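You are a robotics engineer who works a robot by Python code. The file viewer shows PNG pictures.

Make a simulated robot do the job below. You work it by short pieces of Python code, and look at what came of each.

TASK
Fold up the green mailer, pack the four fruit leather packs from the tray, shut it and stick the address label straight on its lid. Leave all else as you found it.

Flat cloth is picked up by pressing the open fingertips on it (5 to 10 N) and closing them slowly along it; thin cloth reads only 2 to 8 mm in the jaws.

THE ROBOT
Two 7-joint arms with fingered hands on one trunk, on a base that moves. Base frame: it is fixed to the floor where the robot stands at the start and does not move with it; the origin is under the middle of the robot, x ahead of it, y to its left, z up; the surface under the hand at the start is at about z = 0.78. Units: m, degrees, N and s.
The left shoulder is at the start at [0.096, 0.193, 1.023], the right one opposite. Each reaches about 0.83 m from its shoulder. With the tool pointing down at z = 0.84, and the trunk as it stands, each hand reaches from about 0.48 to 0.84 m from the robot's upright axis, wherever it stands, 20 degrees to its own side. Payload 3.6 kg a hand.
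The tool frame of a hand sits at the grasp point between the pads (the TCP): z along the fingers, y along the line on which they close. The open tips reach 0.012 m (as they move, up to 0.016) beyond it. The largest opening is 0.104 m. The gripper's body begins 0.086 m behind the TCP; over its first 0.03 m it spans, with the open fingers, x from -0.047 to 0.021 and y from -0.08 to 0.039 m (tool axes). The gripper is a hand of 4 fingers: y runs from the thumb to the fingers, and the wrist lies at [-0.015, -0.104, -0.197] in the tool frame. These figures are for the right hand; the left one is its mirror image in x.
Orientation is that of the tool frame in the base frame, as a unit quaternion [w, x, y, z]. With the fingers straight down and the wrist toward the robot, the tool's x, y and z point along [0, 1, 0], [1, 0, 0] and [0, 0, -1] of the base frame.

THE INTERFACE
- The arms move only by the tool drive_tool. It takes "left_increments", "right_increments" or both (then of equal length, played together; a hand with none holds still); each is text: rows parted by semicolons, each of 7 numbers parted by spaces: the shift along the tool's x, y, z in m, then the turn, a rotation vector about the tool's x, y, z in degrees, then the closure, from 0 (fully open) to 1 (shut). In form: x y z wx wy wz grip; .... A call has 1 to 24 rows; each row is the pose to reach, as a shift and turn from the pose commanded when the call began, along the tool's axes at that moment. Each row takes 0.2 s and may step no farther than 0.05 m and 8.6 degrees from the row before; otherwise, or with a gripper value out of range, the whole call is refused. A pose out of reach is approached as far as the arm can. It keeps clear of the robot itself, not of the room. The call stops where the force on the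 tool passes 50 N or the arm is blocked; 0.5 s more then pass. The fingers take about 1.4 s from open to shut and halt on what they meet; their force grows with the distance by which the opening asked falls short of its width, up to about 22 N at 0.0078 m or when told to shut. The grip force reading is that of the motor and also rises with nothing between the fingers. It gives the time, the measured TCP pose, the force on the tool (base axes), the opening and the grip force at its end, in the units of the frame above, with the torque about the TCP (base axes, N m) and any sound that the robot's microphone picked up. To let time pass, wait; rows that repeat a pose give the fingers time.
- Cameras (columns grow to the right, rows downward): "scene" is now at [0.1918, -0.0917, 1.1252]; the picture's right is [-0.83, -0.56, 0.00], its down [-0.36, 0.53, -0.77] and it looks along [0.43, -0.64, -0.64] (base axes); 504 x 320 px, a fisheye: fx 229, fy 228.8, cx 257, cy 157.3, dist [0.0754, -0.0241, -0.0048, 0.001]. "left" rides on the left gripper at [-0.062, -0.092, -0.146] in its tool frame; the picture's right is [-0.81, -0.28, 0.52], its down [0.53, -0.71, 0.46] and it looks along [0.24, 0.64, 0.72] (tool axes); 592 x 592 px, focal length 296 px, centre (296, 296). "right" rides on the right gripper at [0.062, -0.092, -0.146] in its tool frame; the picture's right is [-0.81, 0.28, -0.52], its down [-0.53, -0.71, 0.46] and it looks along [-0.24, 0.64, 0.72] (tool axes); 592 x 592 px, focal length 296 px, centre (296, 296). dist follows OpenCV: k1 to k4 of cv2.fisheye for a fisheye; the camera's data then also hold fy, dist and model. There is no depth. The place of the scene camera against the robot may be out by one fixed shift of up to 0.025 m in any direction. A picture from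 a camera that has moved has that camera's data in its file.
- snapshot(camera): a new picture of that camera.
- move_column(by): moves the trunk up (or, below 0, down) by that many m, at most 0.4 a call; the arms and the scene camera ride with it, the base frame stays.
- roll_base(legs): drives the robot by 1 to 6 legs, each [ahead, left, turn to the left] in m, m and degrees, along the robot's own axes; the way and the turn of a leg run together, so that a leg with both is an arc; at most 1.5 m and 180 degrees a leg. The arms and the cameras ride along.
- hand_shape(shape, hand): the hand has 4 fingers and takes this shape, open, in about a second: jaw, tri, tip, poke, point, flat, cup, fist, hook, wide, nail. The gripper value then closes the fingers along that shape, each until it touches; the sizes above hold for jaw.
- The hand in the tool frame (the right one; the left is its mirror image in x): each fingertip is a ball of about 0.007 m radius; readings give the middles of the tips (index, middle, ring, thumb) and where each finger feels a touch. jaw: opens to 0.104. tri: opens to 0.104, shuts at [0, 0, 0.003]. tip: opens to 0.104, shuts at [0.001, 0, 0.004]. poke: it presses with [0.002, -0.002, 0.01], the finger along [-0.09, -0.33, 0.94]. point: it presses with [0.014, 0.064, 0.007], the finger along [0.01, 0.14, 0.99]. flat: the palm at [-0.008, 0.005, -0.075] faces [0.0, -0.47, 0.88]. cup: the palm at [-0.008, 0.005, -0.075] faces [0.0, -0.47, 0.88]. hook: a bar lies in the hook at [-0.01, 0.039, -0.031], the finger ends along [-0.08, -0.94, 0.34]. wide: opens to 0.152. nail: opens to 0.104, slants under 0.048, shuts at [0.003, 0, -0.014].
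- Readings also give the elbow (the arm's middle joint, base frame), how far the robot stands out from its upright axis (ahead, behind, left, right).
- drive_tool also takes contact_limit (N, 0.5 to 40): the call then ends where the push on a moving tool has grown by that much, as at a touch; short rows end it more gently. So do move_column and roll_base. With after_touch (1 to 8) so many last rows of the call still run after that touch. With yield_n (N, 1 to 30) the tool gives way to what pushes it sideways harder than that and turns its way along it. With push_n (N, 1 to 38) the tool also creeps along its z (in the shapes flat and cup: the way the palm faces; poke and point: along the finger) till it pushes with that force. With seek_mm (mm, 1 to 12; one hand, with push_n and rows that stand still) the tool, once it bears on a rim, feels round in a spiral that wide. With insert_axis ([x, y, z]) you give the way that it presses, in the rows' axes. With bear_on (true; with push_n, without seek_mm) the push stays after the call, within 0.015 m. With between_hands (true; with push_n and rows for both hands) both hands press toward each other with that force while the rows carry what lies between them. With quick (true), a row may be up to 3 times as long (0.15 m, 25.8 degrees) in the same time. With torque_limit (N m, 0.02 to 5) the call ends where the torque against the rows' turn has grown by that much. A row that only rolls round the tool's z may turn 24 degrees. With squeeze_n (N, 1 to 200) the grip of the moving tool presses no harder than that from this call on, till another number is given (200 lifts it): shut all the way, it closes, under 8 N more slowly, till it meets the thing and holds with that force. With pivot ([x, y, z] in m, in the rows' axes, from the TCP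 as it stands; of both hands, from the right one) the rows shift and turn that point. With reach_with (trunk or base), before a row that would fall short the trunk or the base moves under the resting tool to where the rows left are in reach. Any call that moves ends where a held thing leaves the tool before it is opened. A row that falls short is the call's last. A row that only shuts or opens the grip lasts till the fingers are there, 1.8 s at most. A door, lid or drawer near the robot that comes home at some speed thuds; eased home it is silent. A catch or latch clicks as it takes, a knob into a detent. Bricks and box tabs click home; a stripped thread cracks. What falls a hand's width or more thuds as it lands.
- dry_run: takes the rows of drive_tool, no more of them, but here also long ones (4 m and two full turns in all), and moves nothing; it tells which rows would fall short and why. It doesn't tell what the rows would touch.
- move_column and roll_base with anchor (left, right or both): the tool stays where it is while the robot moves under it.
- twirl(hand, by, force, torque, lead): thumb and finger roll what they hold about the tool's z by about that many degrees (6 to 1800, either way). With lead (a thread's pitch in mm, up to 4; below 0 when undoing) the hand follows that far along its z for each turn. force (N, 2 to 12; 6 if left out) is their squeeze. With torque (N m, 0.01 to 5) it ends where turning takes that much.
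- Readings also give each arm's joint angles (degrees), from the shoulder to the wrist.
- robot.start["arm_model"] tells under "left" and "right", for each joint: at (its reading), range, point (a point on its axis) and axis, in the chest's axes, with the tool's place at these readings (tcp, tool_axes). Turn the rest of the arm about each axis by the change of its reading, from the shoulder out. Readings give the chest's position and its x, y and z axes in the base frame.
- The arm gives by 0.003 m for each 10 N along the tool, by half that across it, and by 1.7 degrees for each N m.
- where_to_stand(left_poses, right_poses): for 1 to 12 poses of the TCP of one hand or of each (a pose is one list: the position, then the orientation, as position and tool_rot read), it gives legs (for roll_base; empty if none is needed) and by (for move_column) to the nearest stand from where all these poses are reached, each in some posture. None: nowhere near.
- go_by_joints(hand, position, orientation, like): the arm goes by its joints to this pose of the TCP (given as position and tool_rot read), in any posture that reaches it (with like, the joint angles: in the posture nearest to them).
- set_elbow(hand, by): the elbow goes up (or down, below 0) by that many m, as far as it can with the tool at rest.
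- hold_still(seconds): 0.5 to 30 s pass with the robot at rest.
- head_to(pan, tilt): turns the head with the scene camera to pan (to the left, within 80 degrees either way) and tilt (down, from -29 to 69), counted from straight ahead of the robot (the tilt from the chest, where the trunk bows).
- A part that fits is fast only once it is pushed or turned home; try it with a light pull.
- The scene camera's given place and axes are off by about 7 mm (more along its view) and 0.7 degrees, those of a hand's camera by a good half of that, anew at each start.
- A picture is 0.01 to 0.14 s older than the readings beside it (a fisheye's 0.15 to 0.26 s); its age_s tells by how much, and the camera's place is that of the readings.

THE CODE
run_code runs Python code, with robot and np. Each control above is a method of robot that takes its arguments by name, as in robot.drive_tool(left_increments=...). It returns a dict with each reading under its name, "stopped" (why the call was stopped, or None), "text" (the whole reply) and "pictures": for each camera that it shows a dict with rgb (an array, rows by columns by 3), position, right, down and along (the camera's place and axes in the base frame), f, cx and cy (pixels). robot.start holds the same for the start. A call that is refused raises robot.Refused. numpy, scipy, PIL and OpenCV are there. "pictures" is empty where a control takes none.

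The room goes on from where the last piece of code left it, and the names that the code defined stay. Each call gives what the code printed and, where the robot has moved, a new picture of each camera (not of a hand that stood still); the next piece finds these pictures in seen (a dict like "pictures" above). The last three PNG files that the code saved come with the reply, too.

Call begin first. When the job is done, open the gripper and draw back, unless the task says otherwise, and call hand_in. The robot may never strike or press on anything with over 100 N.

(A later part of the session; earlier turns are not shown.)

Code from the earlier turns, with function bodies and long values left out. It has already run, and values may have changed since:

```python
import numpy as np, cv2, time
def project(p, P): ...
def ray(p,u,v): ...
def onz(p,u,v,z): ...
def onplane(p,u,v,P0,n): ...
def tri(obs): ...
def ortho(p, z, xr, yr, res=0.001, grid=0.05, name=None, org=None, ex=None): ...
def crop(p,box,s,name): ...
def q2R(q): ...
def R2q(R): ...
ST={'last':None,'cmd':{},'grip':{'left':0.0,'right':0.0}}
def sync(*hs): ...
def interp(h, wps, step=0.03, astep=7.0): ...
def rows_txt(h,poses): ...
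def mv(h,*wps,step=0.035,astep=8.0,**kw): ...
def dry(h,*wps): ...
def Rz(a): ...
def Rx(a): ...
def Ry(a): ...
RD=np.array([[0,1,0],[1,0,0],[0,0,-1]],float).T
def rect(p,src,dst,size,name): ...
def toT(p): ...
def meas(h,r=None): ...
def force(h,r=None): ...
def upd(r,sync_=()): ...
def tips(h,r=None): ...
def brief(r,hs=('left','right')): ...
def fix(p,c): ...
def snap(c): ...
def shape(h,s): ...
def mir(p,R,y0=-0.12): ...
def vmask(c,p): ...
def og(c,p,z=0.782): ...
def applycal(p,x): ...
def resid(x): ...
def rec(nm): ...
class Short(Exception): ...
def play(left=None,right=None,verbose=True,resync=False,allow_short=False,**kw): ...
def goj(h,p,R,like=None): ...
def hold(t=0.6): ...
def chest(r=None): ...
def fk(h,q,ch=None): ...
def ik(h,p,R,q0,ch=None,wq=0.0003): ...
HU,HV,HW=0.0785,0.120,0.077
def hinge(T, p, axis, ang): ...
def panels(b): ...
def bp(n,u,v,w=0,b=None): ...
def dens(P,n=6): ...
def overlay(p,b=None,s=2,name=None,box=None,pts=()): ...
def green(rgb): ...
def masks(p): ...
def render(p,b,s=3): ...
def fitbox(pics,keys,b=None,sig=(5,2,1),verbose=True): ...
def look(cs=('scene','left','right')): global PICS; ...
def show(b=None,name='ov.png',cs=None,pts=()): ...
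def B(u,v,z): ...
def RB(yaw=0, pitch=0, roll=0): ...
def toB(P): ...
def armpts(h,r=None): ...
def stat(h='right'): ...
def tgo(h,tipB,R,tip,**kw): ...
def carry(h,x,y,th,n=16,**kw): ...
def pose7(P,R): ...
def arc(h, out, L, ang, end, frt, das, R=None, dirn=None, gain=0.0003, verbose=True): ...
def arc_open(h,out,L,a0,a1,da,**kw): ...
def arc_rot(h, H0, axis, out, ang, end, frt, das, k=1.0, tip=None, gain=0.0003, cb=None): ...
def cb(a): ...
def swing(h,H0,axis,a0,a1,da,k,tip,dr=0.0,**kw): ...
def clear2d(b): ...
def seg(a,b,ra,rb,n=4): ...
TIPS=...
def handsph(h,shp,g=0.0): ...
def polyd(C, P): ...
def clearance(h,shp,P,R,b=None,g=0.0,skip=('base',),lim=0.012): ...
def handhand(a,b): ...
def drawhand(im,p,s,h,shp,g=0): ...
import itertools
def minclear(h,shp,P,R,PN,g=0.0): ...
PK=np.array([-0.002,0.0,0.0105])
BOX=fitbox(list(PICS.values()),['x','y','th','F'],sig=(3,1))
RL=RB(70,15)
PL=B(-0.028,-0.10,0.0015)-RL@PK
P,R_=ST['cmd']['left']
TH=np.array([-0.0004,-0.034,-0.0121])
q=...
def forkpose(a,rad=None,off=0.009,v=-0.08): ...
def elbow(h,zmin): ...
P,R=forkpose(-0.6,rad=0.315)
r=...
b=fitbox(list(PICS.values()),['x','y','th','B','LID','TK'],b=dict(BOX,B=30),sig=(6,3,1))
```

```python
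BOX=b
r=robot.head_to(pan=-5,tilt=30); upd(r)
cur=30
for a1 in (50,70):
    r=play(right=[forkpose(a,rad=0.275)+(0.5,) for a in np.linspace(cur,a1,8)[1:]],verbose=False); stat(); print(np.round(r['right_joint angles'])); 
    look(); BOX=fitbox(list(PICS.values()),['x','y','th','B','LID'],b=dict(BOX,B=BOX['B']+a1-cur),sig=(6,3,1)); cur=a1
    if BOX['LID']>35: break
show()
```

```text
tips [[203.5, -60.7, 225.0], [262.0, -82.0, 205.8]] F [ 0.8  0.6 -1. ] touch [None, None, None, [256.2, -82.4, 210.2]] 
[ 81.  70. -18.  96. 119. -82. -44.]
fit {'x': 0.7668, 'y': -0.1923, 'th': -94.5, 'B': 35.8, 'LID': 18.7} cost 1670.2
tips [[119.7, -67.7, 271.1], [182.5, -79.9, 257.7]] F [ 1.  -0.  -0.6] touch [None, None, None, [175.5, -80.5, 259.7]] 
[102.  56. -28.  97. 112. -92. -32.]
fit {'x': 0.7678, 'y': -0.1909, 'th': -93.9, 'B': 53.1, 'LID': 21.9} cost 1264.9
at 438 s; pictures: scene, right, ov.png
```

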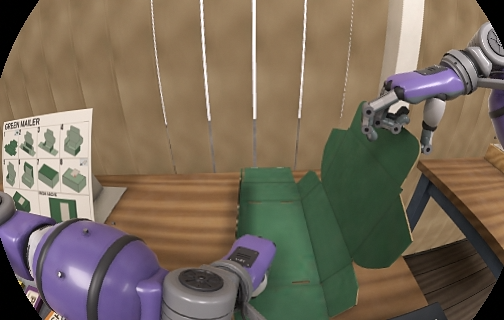

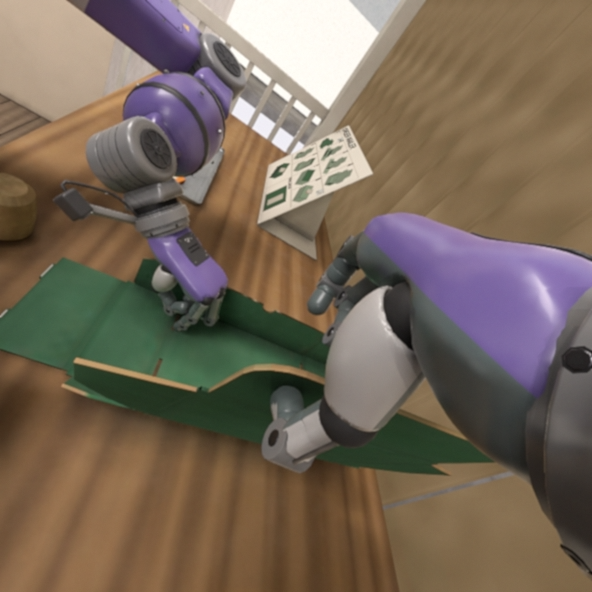

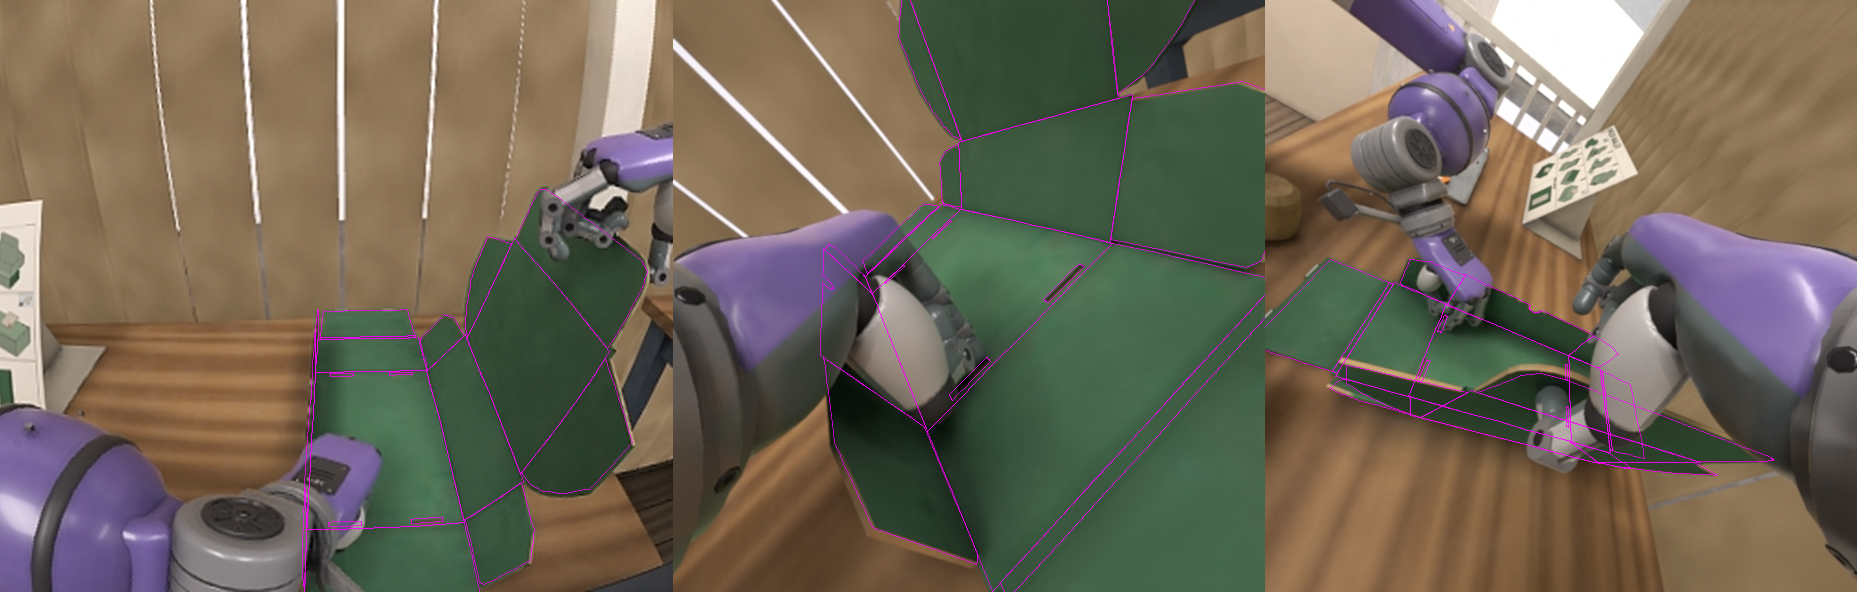

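```python
for a1 in (90,105,117):
    r=play(right=[forkpose(a,rad=0.272)+(0.5,) for a in np.linspace(cur,a1,7)[1:]],verbose=False); stat()
    look(); BOX=fitbox(list(PICS.values()),['x','y','th','B','LID'],b=dict(BOX,B=BOX['B']+a1-cur),sig=(6,3,1)); cur=a1
    c=clearance('left','poke',*meas('left'),lim=0.05); print(c)
    if BOX['LID']>35: break
show()
```

```text
tips [[25.8, -69.3, 288.6], [87.9, -82.3, 274.9]] F [ 1.7  0.5 -0.2] touch [None, None, None, [80.8, -82.1, 275.1]] 
fit {'x': 0.7684, 'y': -0.1913, 'th': -94.1, 'B': 74.6, 'LID': 20.9} cost 1233.5
{'F': (7, [25, -6, -56]), 'FR': (7, [25, -6, -56]), 'SR': (10, [-2, 2, 4]), 'rollR': (46, [-6, -40, -42]), 'IR': (50, [-6, -40, -42])}
tips [[-46.6, -67.7, 280.9], [16.0, -79.9, 268.4]] F [1.2 0.  0.6] touch [None, None, None, [9.4, -85.7, 261.6]] 
fit {'x': 0.7685, 'y': -0.1899, 'th': -94.0, 'B': 90.0, 'LID': 20.6} cost 1242.3
{'F': (9, [25, -6, -56]), 'FR': (9, [25, -6, -56]), 'SR': (9, [-2, 2, 4]), 'rollR': (45, [-6, -40, -42]), 'IR': (49, [-6, -40, -42])}
tips [[-99.7, -68.5, 262.4], [-37.9, -79.7, 251.5]] F [ 0.8 -0.3  0. ] touch [None, None, None, [-43.2, -85.4, 242.1]] 
fit {'x': 0.7664, 'y': -0.1915, 'th': -93.8, 'B': 105.0, 'LID': 17.0} cost 1478.9
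{'F': (7, [25, -6, -56]), 'LID': (44, [-4, 32, -78]), 'FR': (7, [25, -6, -56]), 'SR': (11, [-2, 2, 4]), 'rollR': (47, [-6, -40, -42]), 'DR': (45, [-4, 32, -78])}
at 443 s; pictures: scene, right, ov.png
```

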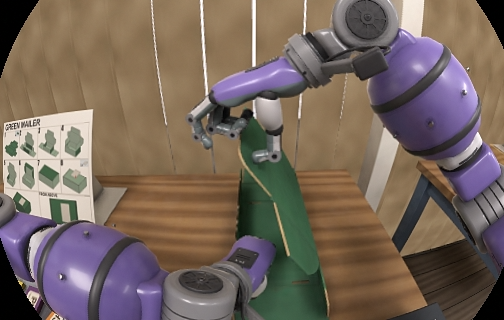

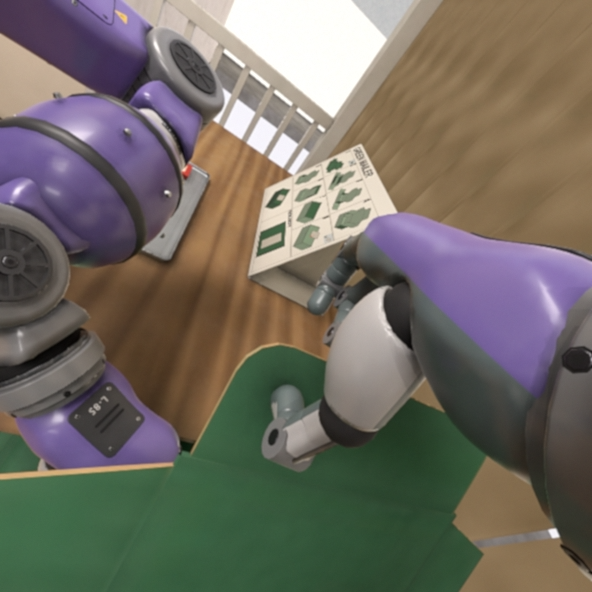

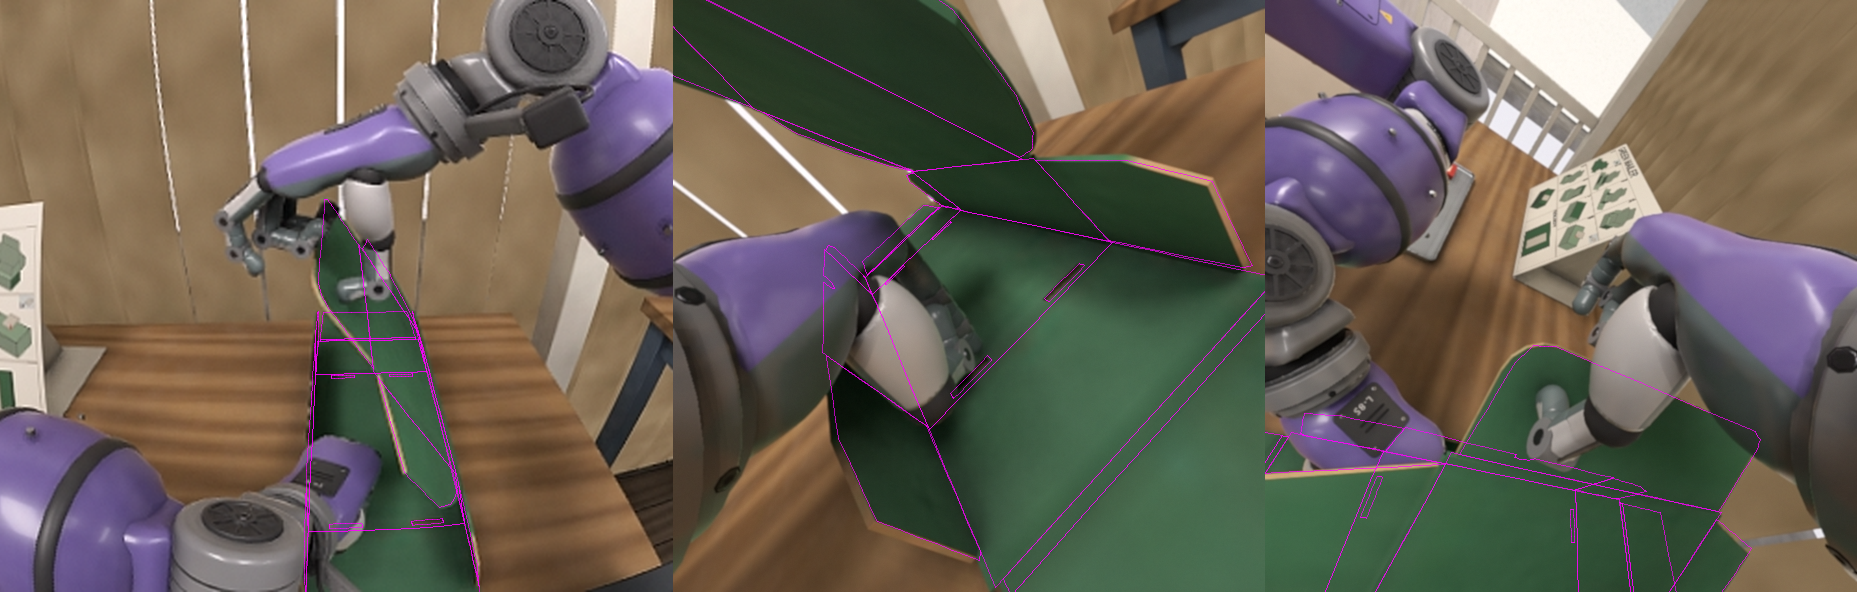

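```python
for a1 in (126,133):
    r=play(right=[forkpose(a,rad=0.272)+(0.5,) for a in np.linspace(cur,a1,5)[1:]],verbose=False); stat()
    look(); BOX=fitbox(list(PICS.values()),['x','y','th','B','LID'],b=dict(BOX,B=BOX['B']+a1-cur),sig=(6,3,1)); cur=a1
    c=clearance('left','poke',*meas('left'),lim=0.03); print(c)
for a1 in (110,95,80):
    r=play(right=[forkpose(a,rad=0.275)+(0.5,) for a in np.linspace(cur,a1,9)[1:]],verbose=False); stat()
    look(); BOX=fitbox(list(PICS.values()),['B','LID'],b=dict(BOX,B=BOX['B']+(a1-cur)*0.5,LID=BOX['LID']*0.5),sig=(8,5,3,1)); cur=a1
show()
```

```text
tips [[-137.7, -67.3, 240.7], [-75.3, -80.2, 227.6]] F [1.  0.  0.4] touch [None, None, None, [-80.8, -76.0, 219.7]] 
fit {'x': 0.7672, 'y': -0.1906, 'th': -93.5, 'B': 113.5, 'LID': 17.0} cost 1492.8
{'F': (7, [25, -6, -56]), 'LID': (24, [-4, 32, -78]), 'FR': (7, [25, -6, -56]), 'SR': (12, [-2, 2, 4]), 'DR': (24, [-4, 15, -88])}
tips [[-163.7, -66.1, 220.9], [-100.2, -78.2, 207.3]] F [-0.1  0.3  0.3] touch [None, None, None, [-105.6, -74.8, 199.0]] 
fit {'x': 0.7672, 'y': -0.1929, 'th': -94.5, 'B': 121.5, 'LID': 16.9} cost 1909.7
{'F': (7, [25, -6, -56]), 'LID': (4, [-4, 15, -88]), 'FR': (8, [25, -6, -56]), 'SR': (13, [-2, 2, 4]), 'DR': (-1, [15, -62, -141])}
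tips [[-69.0, -69.0, 276.9], [-6.2, -79.8, 263.0]] F [ 0.4 -0.3 -0.9] touch [None, None, None, [-11.5, -84.5, 256.3]] 
fit {'B': 103.0, 'LID': 10.5} cost 1751.0
tips [[-0.3, -67.8, 290.7], [62.5, -78.6, 276.8]] F [-0.6 -1.2  0. ] touch None 
fit {'B': 90.9, 'LID': 5.9} cost 1745.0
tips [[71.3, -68.2, 285.1], [134.1, -79.0, 271.1]] F [-0.4  0.8  0.5] touch [None, None, [113.3, -48.9, 297.8], None] 
fit {'B': 79.8, 'LID': 3.9} cost 1643.6
at 453 s; pictures: scene, right, ov.png
```

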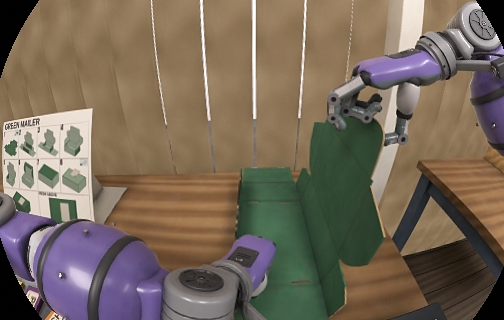

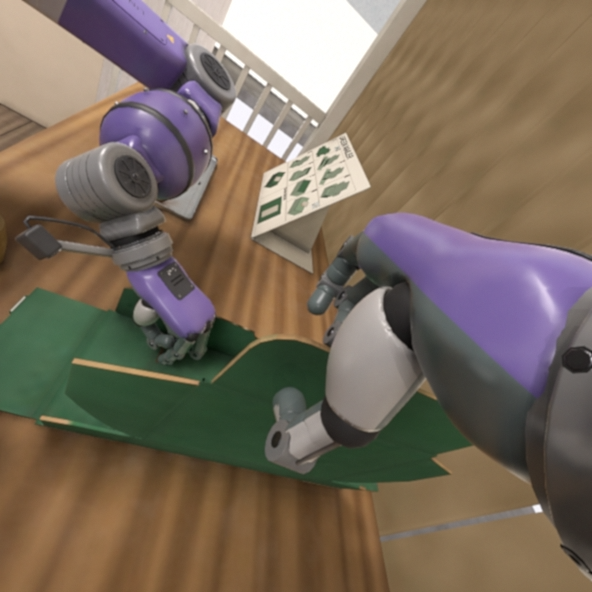

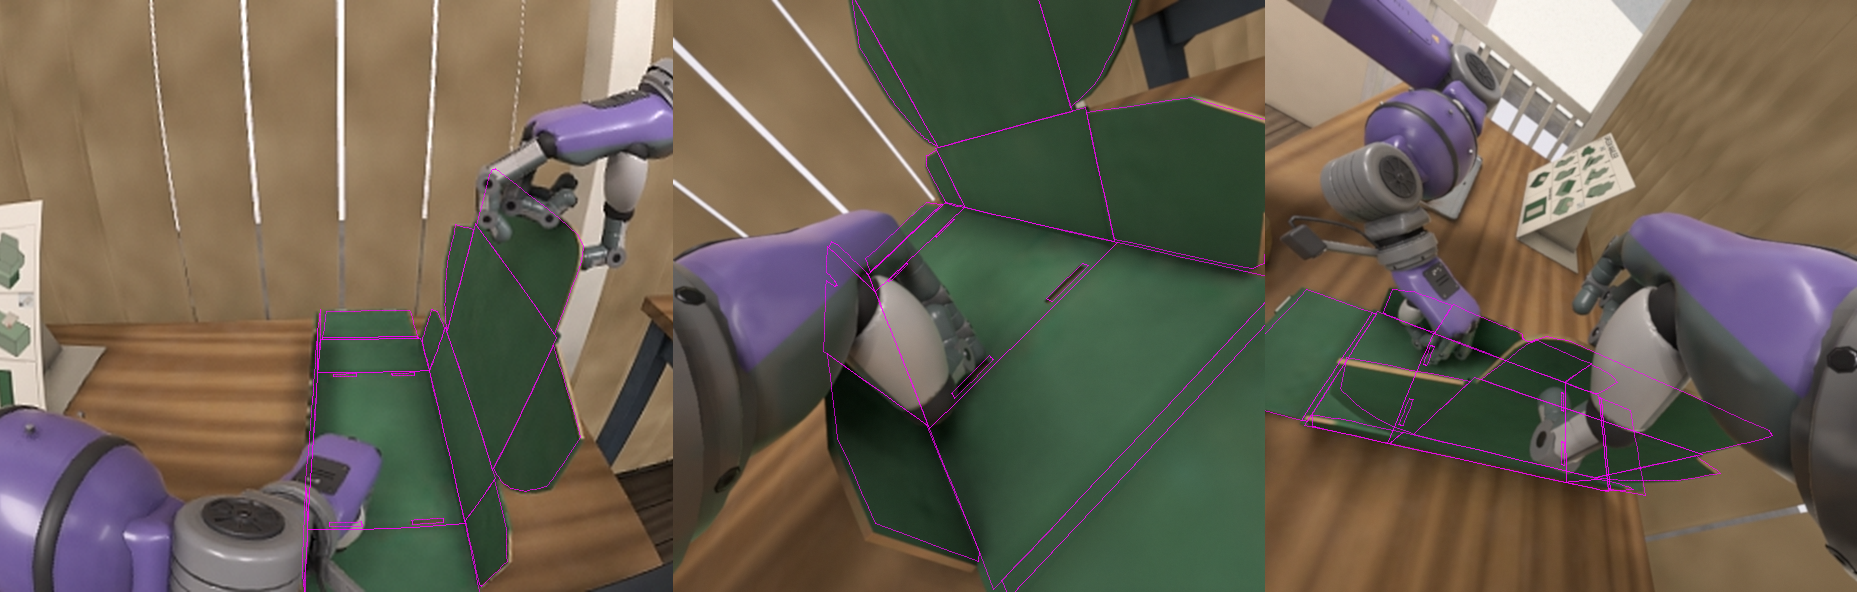

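```python
play(right=[forkpose(a,rad=0.275)+(0.5,) for a in np.linspace(80,97,6)[1:]],verbose=False); stat()
P,R=ST['cmd']['right']
mv('right',(P+[0,0,0.05],R),step=0.012,verbose=False)
mv('right',(P+[-0.06,-0.14,0.05],R),([0.60,-0.42,1.02],Rz(45)@Ry(-10)@RD),verbose=False); hold(2)
r=robot.head_to(pan=-5,tilt=40); upd(r)
look(); BOX=fitbox(list(PICS.values()),['x','y','th','B','LID','TK','F'],b=dict(BOX,B=91,LID=6),sig=(6,3,1)); show()
```

```text
tips [[-9.8, -66.9, 289.5], [53.0, -77.7, 275.8]] F [ 0.6 -0.9  0.2] touch None 
fit {'x': 0.7677, 'y': -0.1887, 'th': -93.8, 'B': 78.9, 'LID': 8.3, 'TK': 0.3, 'F': 93.1} cost 975.6
at 461 s; pictures: scene, right, ov.png
```

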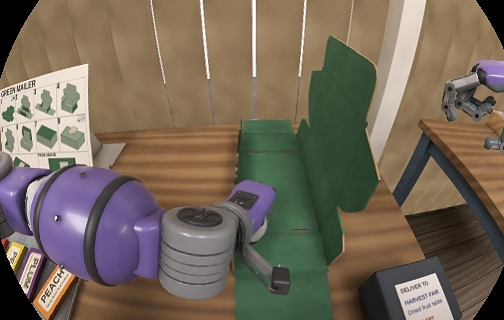

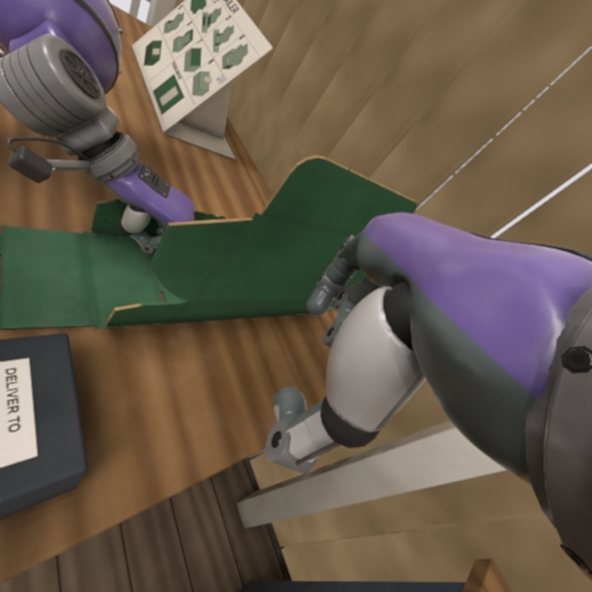

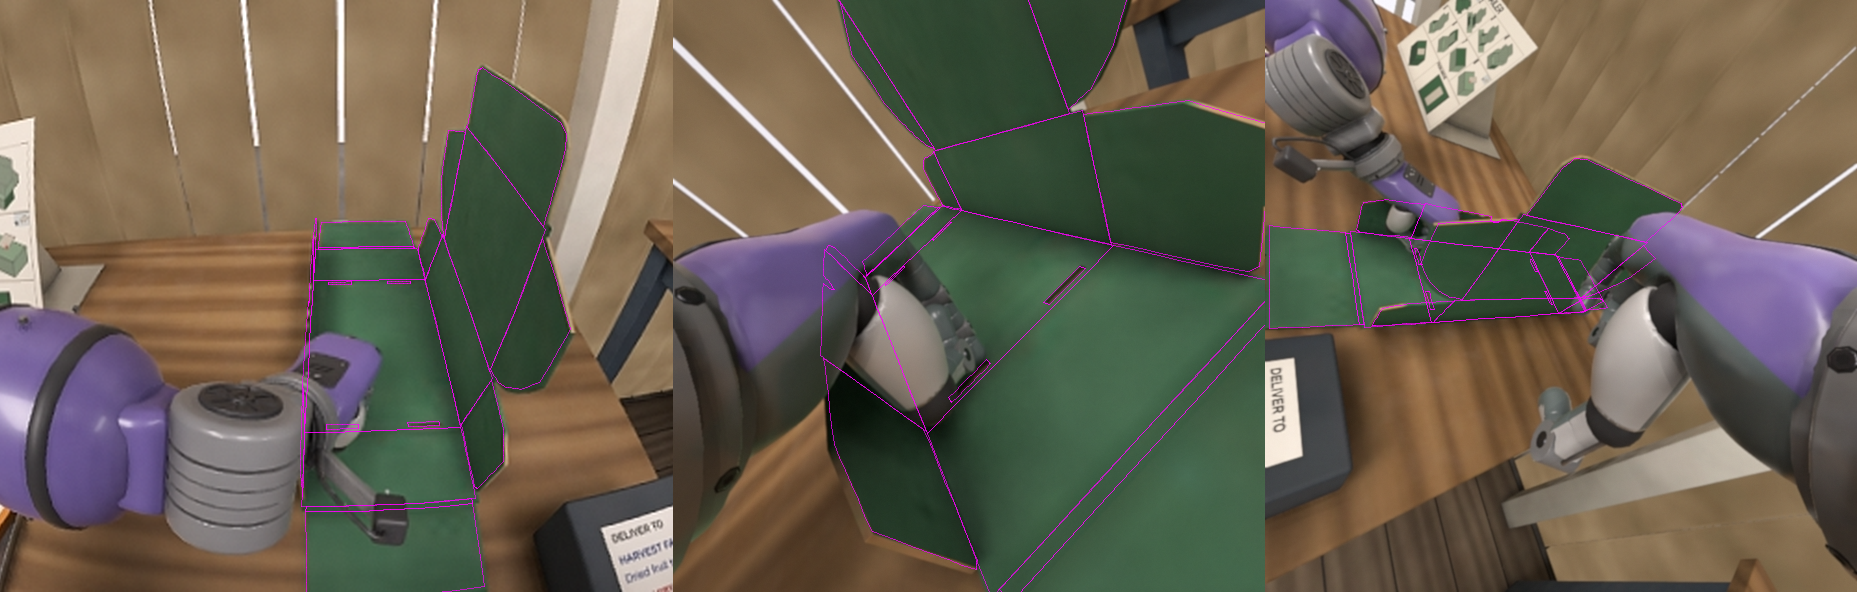

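```python
BOXES={'printer':((0.36,-0.43,0.78),(0.522,-0.296,0.862)),'cyl':((0.386,-0.115,0.78),(0.45,-0.05,0.845)),'tray':((0.43,0.183,0.78),(0.64,0.56,0.81)),'card':((0.775,0.22,0.78),(0.98,0.55,1.0)),'table':((0.31,-0.467,0.70),(1.03,0.9,0.78)),'table2':((0.2,-1.5,0.7),(1.01,-0.765,0.80))}
def envclear(h,shp,P,R,g=0.0,q=None,lim=0.025,skip=()):
    C,r=handsph(h,shp,g); Cw=P+C@R.T
    if q is not None:
        pts=fk(h,q)[2]; ex=seg(pts[5],pts[3],0.058,0.058,7); Cw=np.vstack([Cw,[e[0] for e in ex]]); r=np.concatenate([r,[e[1] for e in ex]])
    out={}
    for n,(lo,hi) in BOXES.items():
        if n in skip: continue
        d=np.linalg.norm(np.maximum(np.maximum(np.array(lo)-Cw,Cw-np.array(hi)),0),axis=1)-r
        if d.min()<lim: out[n]=(round(float(d.min())*1000),int(d.argmin()))
    return out
PT=np.array(TIPS['point'][0])
def wallpose(a,rad=0.064,off=0.0085,v=-0.02,yaw=160,pit=28):
    R=RB(yaw,pit); ar=np.radians(a)
    T=B(HU+rad*np.cos(ar)+off*np.sin(ar),v,0.001+rad*np.sin(ar)-off*np.cos(ar)); return T-R@PT,R
q=ST['last']['right_joint angles']
for a in (60,79,100,115,128):
    P,R=wallpose(a); q,e1,e2=ik('right',P,R,q); bb=dict(BOX,B=max(a,79))
    print(a,np.round(q).astype(int),round(e1,3),clearance('right','point',P,R,bb,lim=0.01),envclear('right','point',P,R,q=q),clearance('left','poke',*meas('left'),bb,lim=0.005))
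```

```text
60 [ 67  62 -33  89 125 -57 -71] 0.0 {} {} {}
79 [ 68  62 -35  92 123 -55 -66] 0.0 {'B': (2, [14, 61, 0]), 'LID': (6, [14, 60, -8])} {} {}
100 [ 70  60 -36  95 120 -52 -62] 0.0 {'B': (1, [14, 61, 0]), 'LID': (8, [14, 60, -8])} {} {}
115 [ 70  59 -38  96 118 -50 -60] 0.0 {'B': (1, [14, 61, 0]), 'LID': (9, [14, 61, 0])} {} {}
128 [ 71  58 -39  97 116 -49 -59] 0.0 {'B': (1, [14, 61, 0]), 'LID': (9, [14, 61, 0])} {} {'LID': (-4, [-4, 32, -78]), 'DR': (-6, [-4, -35, -118])}
at 461 s; pictures: none, as the robot has not moved
```

```python
shape('right','point')
P,R=wallpose(79,off=0.035)
mv('right',(P+[0,-0.03,0.08],R),verbose=False); elbow('right',0.98)
mv('right',(P,R),verbose=False); print(envclear('right','point',*meas('right'),q=ST['last']['right_joint angles']))
play(right=interp('right',[wallpose(79)],step=0.008)+[wallpose(a)+(0,) for a in np.linspace(79,120,12)[1:]],verbose=False); stat()
look(); BOX=fitbox(list(PICS.values()),['x','y','th','B','LID'],b=dict(BOX,B=120),sig=(6,3,1))
play(right=[wallpose(a)+(0,) for a in (122,124,126,128)],verbose=False); stat(); hold(3); stat()
look(); BOX=fitbox(list(PICS.values()),['x','y','th','B','LID'],b=dict(BOX,B=128),sig=(6,3,1))
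play(right=[wallpose(a)+(0,) for a in np.linspace(128,70,24)[1:]],verbose=False); stat()
for i in range(3):
    look(); BOX=fitbox(list(PICS.values()),['B','LID'],b=dict(BOX,B=92) if i==0 else BOX,sig=(6,3,1)); hold(4)
show()
```

```text
right arm [[0.385, -0.597, 0.983], [0.481, -0.608, 0.988], [0.672, -0.572, 1.015]] [ 79  69 -37  88 132 -63 -66]
{}
tips [[53.2, -17.3, 63.7], [90.0, -34.9, 72.1]] F [3.3 0.7 0.5] touch [[43.8, -19.2, 61.2], None, None, None] 
fit {'x': 0.7634, 'y': -0.1828, 'th': -90.9, 'B': 116.4, 'LID': 7.4} cost 2345.2
tips [[46.8, -18.3, 60.5], [82.5, -35.5, 68.7]] F [2.7 0.6 0.5] touch [[36.4, -20.3, 58.3], None, None, None] 
tips [[45.5, -18.1, 60.5], [82.1, -35.6, 68.9]] F [3.  0.5 1.3] touch [[36.9, -20.0, 57.4], None, None, None] 
fit {'x': 0.7615, 'y': -0.1853, 'th': -92.0, 'B': 128.8, 'LID': 5.3} cost 2916.7
tips [[107.0, -17.6, 61.3], [143.5, -35.0, 70.1]] F [0.7 0.4 0.2] touch None 
fit {'B': 103.0, 'LID': 3.8} cost 1974.8
fit {'B': 103.0, 'LID': 3.9} cost 2010.9
fit {'B': 102.9, 'LID': 4.1} cost 2258.9
at 490 s; pictures: scene, right, ov.png
```

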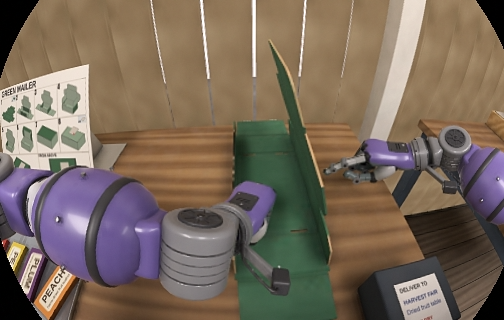

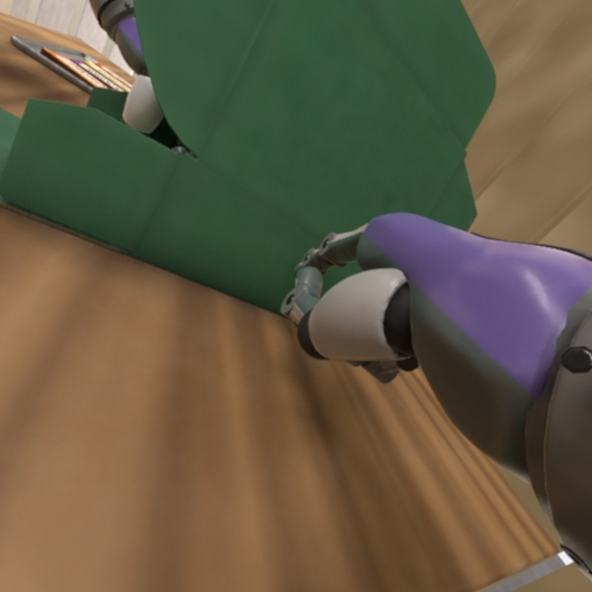

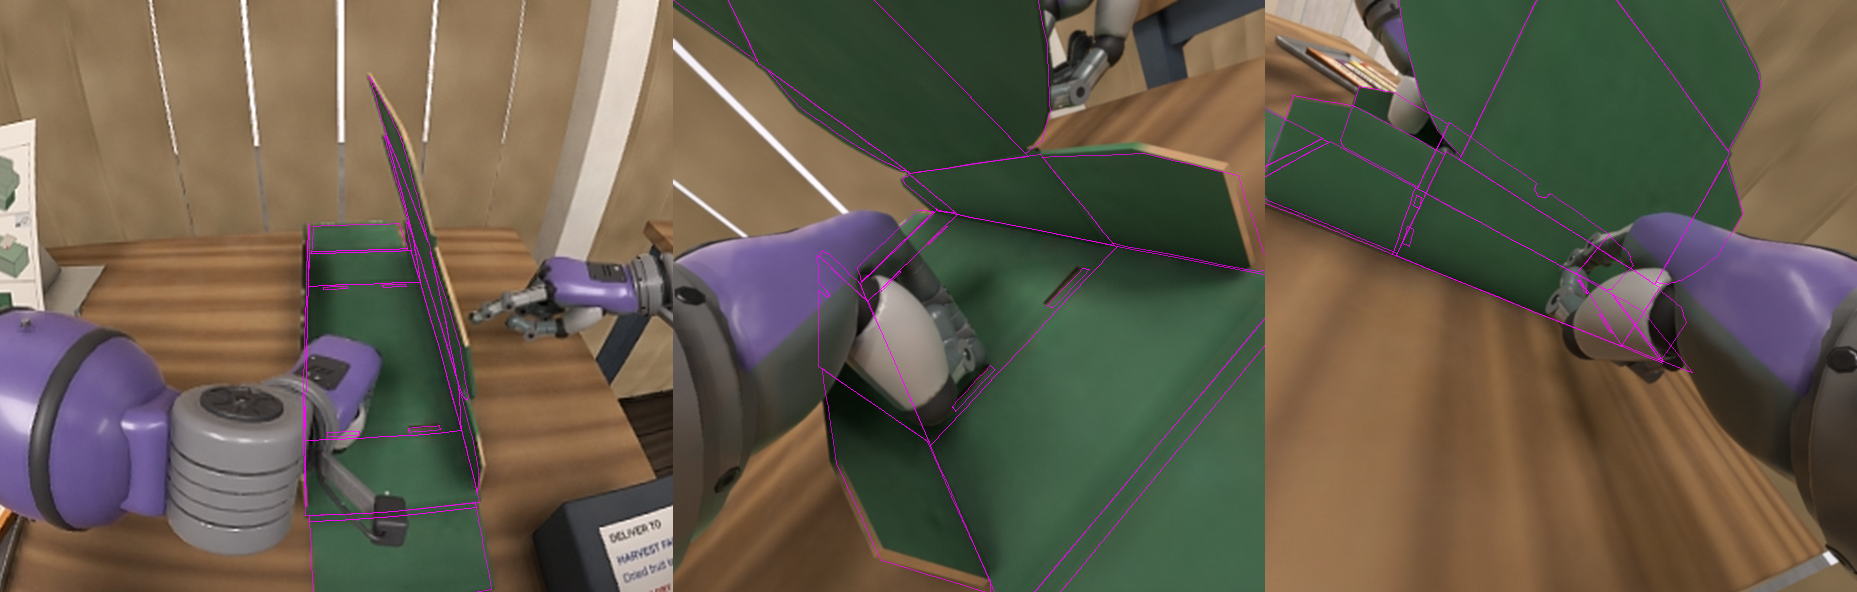

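```python
sync('left')
P,R=ST['cmd']['right']
play(left=interp('left',[(ST['cmd']['left'][0]+[0,0,0.03],None),(B(-0.05,-0.10,0.15),RB(60,15)),(B(-0.10,0.0,0.15),RB(0,5))]),right=interp('right',[(P+[0,-0.04,0.03],None),([0.62,-0.45,1.05],Rz(45)@RD)]),verbose=False)
shape('left','jaw'); mv('left',(None,None,0.55),verbose=False)
look(); BOX=fitbox(list(PICS.values()),['x','y','th','B','LID','F'],sig=(3,1))
uw=-HU-0.055/np.tan(np.radians(BOX['F']))
mv('left',(B(uw,0.035,0.11),RB(0,0)),(B(uw,0.035,0.055),RB(0,0)),verbose=False)
r=mv('left',(None,None,1.0),squeeze_n=22); hold(0.6)
for x,y,th in [(0.772,-0.155,-88),(0.778,-0.125,-75),(0.775,-0.10,-60),(0.775,-0.085,-45),(0.765,-0.09,-25),(0.735,-0.11,-8),(0.70,-0.13,0)]:
    carry('left',x,y,th,n=7,verbose=False)
    look(('scene','right')); BOX=fitbox(list(PICS.values()),['x','y','th'],sig=(6,3,1)); c=clear2d(BOX); print(round(c,3),force('left'))
    if c<0.012: break
look(); show()
```

```text
fit {'x': 0.7621, 'y': -0.1832, 'th': -91.1, 'B': 101.0, 'LID': 5.9, 'F': 93.4} cost 768.0
t=499.7 stopped=None
 left: p=[ 0.7993 -0.108   0.8293] F=[-0.3  0.5 -0.3] gap=0.0 gf=22.3 q=[121, 21, -90, 61, 118, -66, -58]
 left_mean force: [-0.05, -0.22, 0.19]
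 left_touch: [[-0.007, -0.0008, 0.0046], [0.0112, -0.0024, 0.0034], [0.0288, -0.003, 0.0013], [0.0003, -0.0051, 0.0039]]
 right_mean force: [-0.02, 0.12, -0.06]
  left err mm [ 0.7  0.6 -5.7] deg 0.5
fit {'x': 0.7796, 'y': -0.1641, 'th': -84.1} cost 797.2
0.034 [0.41710561 0.82220612 0.2       ]
fit {'x': 0.7811, 'y': -0.128, 'th': -73.2} cost 1137.2
0.025 [-0.91459408  0.37883727 -1.3       ]
fit {'x': 0.7739, 'y': -0.1011, 'th': -61.0} cost 1362.4
0.039 [-0.48435684  0.12409049 -0.2       ]
fit {'x': 0.7699, 'y': -0.0865, 'th': -47.4} cost 1586.2
0.048 [-0.19406136 -0.83805739  0.4       ]
fit {'x': 0.7645, 'y': -0.0904, 'th': -24.5} cost 1235.7
0.027 [-0.60188152 -0.89874281  0.1       ]
fit {'x': 0.7355, 'y': -0.1089, 'th': -7.0} cost 1522.9
0.052 [-0.97799914 -0.51333973 -1.1       ]
fit {'x': 0.7036, 'y': -0.1256, 'th': 1.8} cost 1691.3
0.032 [ 0.20719298 -0.23889552 -0.7       ]
at 513 s; pictures: scene, right, left, ov.png
```

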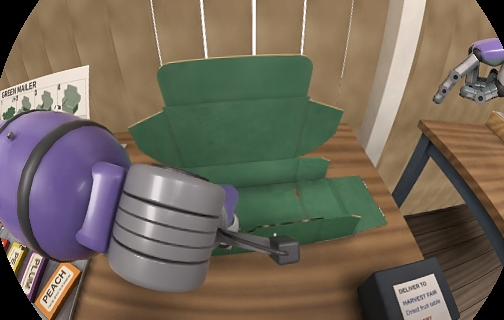

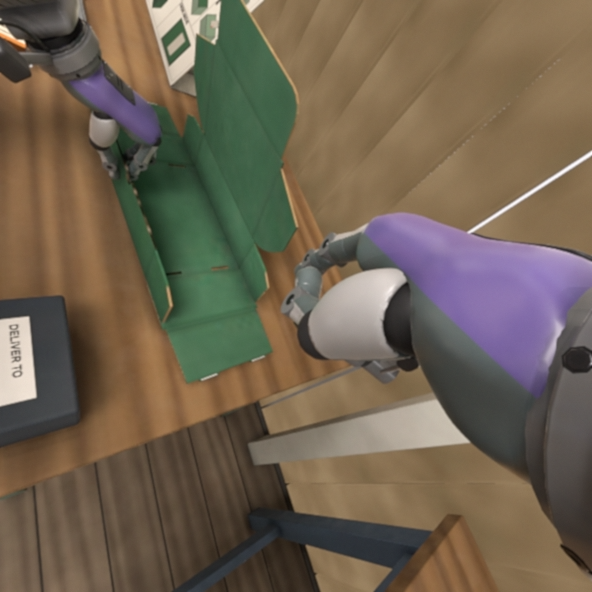

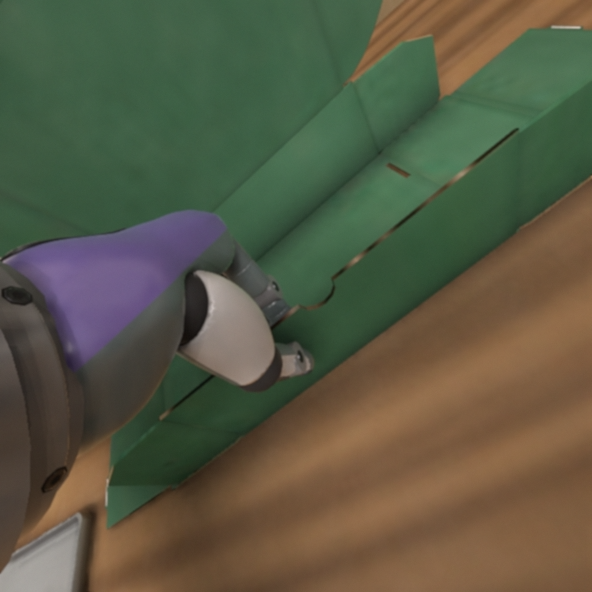

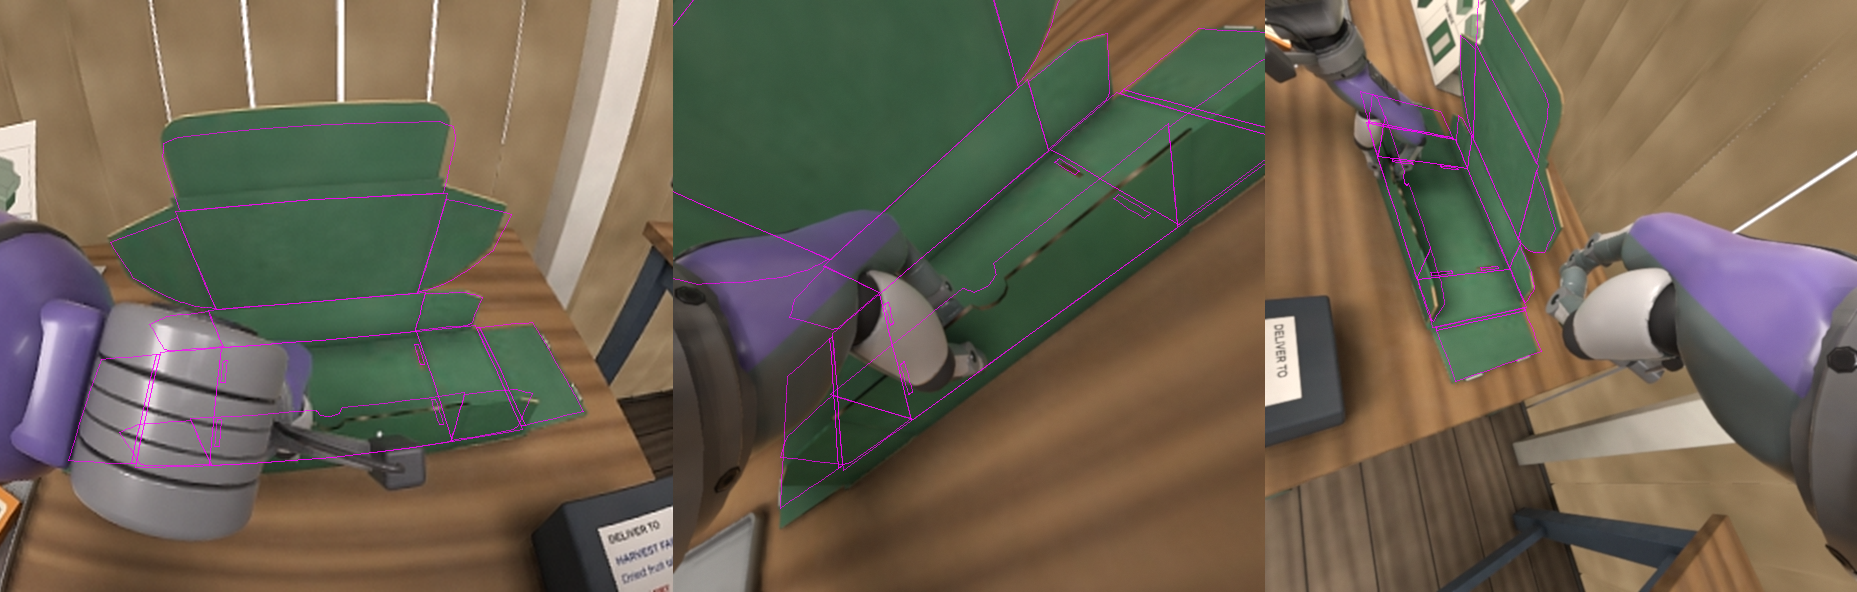

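```python
sync('left')
mv('left',(None,None,0.6),verbose=False,squeeze_n=200)
mv('left',(ST['cmd']['left'][0]+[0,0,0.08],None),([0.62,0.06,0.98],Rz(-45)@RD,0.0),verbose=False); sync('left')
look(); BOX=fitbox(list(PICS.values()),['x','y','th','B','LID','F','TK'],sig=(5,3,1)); show()
pn=panels(BOX); PN=[pn[n][1] for n in ('F','FL','FR','B','BL','BR','LID','DL','DR','TK')]
out=[]
for u,v,yaw,rol,g in itertools.product((-0.02,-0.01,0.0),(0.0,0.03),(-50,-65,-80,-90),(0,8,16),(0,0.3)):
    R=RB(yaw,0)@Ry(rol); P=B(u,v,0.012)
    out.append((round(minclear('left','jaw',P,R,PN,g),3),u,v,yaw,rol,g,np.round(R[:,2],2).tolist()))
out.sort(reverse=True)
for o in out[:12]: print(o)
```

```text
fit {'x': 0.6902, 'y': -0.1251, 'th': 2.7, 'B': 95.8, 'LID': 6.6, 'F': 93.1, 'TK': -0.1} cost 948.7
(0.031, 0.0, 0.03, -80, 16, 0.3, [0.27, 0.06, -0.96])
(0.031, 0.0, 0.03, -80, 16, 0, [0.27, 0.06, -0.96])
(0.031, 0.0, 0.0, -80, 16, 0.3, [0.27, 0.06, -0.96])
(0.031, 0.0, 0.0, -80, 16, 0, [0.27, 0.06, -0.96])
(0.03, -0.01, 0.03, -80, 8, 0.3, [0.14, 0.03, -0.99])
(0.03, -0.01, 0.03, -80, 8, 0, [0.14, 0.03, -0.99])
(0.029, 0.0, 0.03, -90, 16, 0.3, [0.28, 0.01, -0.96])
(0.029, 0.0, 0.03, -90, 16, 0, [0.28, 0.01, -0.96])
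(0.029, 0.0, 0.0, -90, 16, 0.3, [0.28, 0.01, -0.96])
(0.029, 0.0, 0.0, -90, 16, 0, [0.28, 0.01, -0.96])
(0.028, -0.01, 0.0, -80, 8, 0.3, [0.14, 0.03, -0.99])
(0.028, -0.01, 0.0, -80, 8, 0, [0.14, 0.03, -0.99])
at 517 s; pictures: scene, left, ov.png
```

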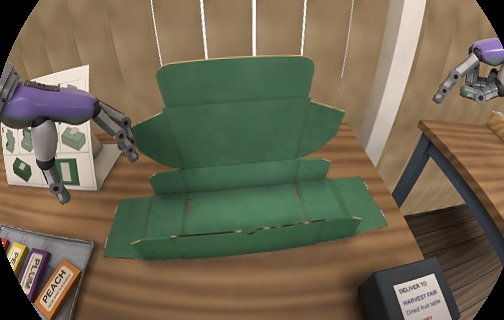

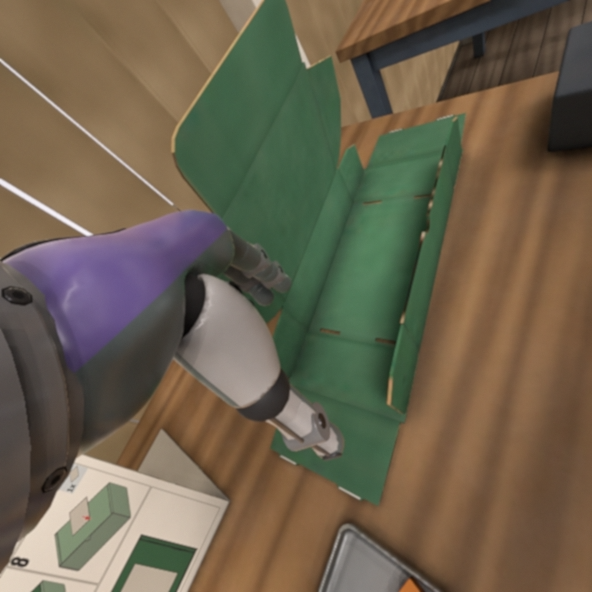

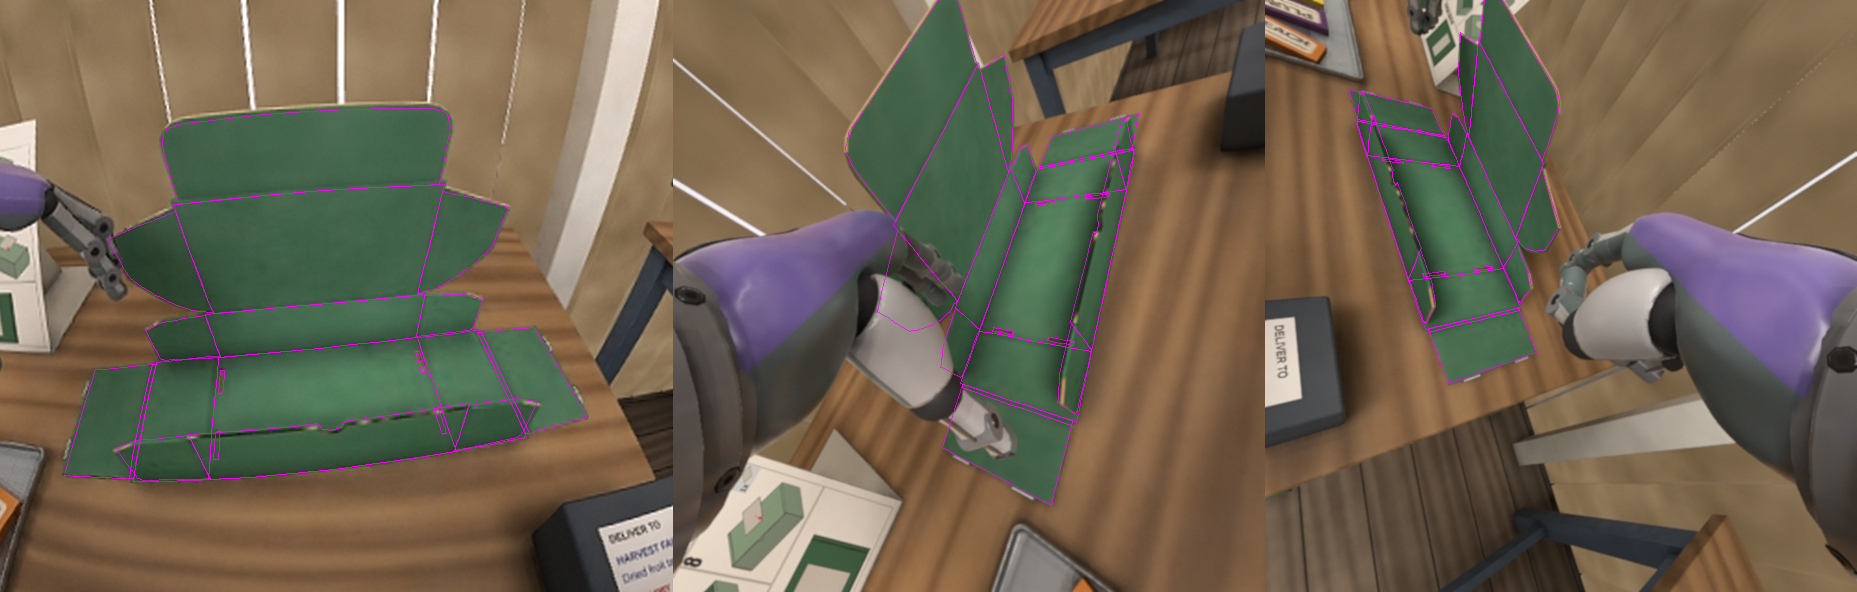

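```python
def sgn(h): return 1 if h=='left' else -1
def press_hold(h,u=-0.008,v=0.06,yaw=80,rol=6,g=0.25,N=20):
    s=sgn(h); R=RB(-s*yaw,0)@Ry(s*rol); P=B(u,s*v,0.012)
    print('hold clear',clearance(h,'jaw',P,R,g=g,lim=0.015),np.round(R[:,2],2))
    mv(h,(P+[-0.02,0,0.13],R,g),(P+[0,0,0.08],R,g),(P+[0,0,0.012],R,g),verbose=False); sync(h)
    P,R=ST['cmd'][h]; mv(h,*[(P,R)]*12,push_n=N,bear_on=True,verbose=False); stat(h)
press_hold('left')
def tipof(h,shp,i=0):
    t=np.array(TIPS[shp][i]); return t*[-1,1,1] if h=='left' else t
def earpose(h,k,al,r=0.056,off=0.0085,z=0.042,yaw=None,pit=22):
    s=sgn(h); sg=-1 if k=='F' else 1; a=np.radians(al)
    u=sg*(HU-r*np.sin(a)+off*np.cos(a)); v=s*(0.118+r*np.cos(a)+off*np.sin(a))
    if yaw is None: yaw=(50 if k=='F' else 105-15*np.clip(al/90,0,1))
    R=RB(-s*yaw,pit); return B(u,v,z)-R@tipof(h,'point'),R
def simpath(h,shp,poses,boxes,other=None,g=0.0,lim=0.006,labels=None):
    q=ST['last'][h+'_joint angles']
    for i,((P,R),bb) in enumerate(zip(poses,boxes)):
        q,e1,e2=ik(h,P,R,q)
        print(labels[i] if labels is not None else i,np.round(q).astype(int).tolist(),round(e1,3),clearance(h,shp,P,R,bb,g=g,lim=lim),envclear(h,shp,P,R,g=g,q=q,lim=0.015),'' if other is None else round(handhand((h,shp,P,R),other),3))
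oth=('left','jaw')+meas('left')
for k in 'FB':
    als=(-15,0,45,90,112)
    simpath('right','point',[earpose('right',k,a) for a in als],[dict(BOX,**{k+'R':max(a,0)},B=92,F=91) for a in als],oth,labels=als)
```

```text
hold clear {'SL': (10, [0, -46, 2])} [ 0.1   0.02 -0.99]
tips [[-2.9, 16.7, 9.5], [-14.1, 108.5, 10.6]] F [-2.5  0.7 18.8] touch [[-5.4, 12.1, 3.1], None, None, [-18.0, 111.7, 2.1]] 
-15 [99, 100, -94, 131, 137, -17, -72] 0.0 {} {'printer': (4, 45)} 0.183
0 [99, 98, -93, 128, 137, -18, -71] 0.0 {'FR': (2, [14, 61, 0])} {} 0.181
45 [101, 90, -91, 123, 127, -19, -59] 0.0 {'FR': (2, [14, 61, 0])} {} 0.157
90 [105, 83, -94, 123, 106, -16, -35] 0.0 {'FR': (2, [14, 61, 0])} {} 0.116
112 [106, 80, -94, 126, 90, -15, -18] 0.0 {'FR': (1, [14, 61, 0])} {} 0.095
-15 [110, 21, -45, 11, 100, -105, -114] 0.026 {} {} 0.178
0 [110, 22, -45, 11, 101, -107, -114] 0.02 {'BR': (3, [14, 61, 0])} {} 0.177
45 [96, 33, -40, 42, 109, -103, -95] 0.0 {'BR': (3, [14, 61, 0])} {} 0.158
90 [82, 42, -35, 71, 112, -88, -78] 0.0 {'BR': (2, [14, 61, 0])} {} 0.118
112 [82, 41, -36, 73, 111, -86, -76] 0.0 {'BR': (1, [14, 61, 0]), 'DR': (-4, [-28, 32, -78])} {} 0.097
at 522 s; pictures: scene, left
```

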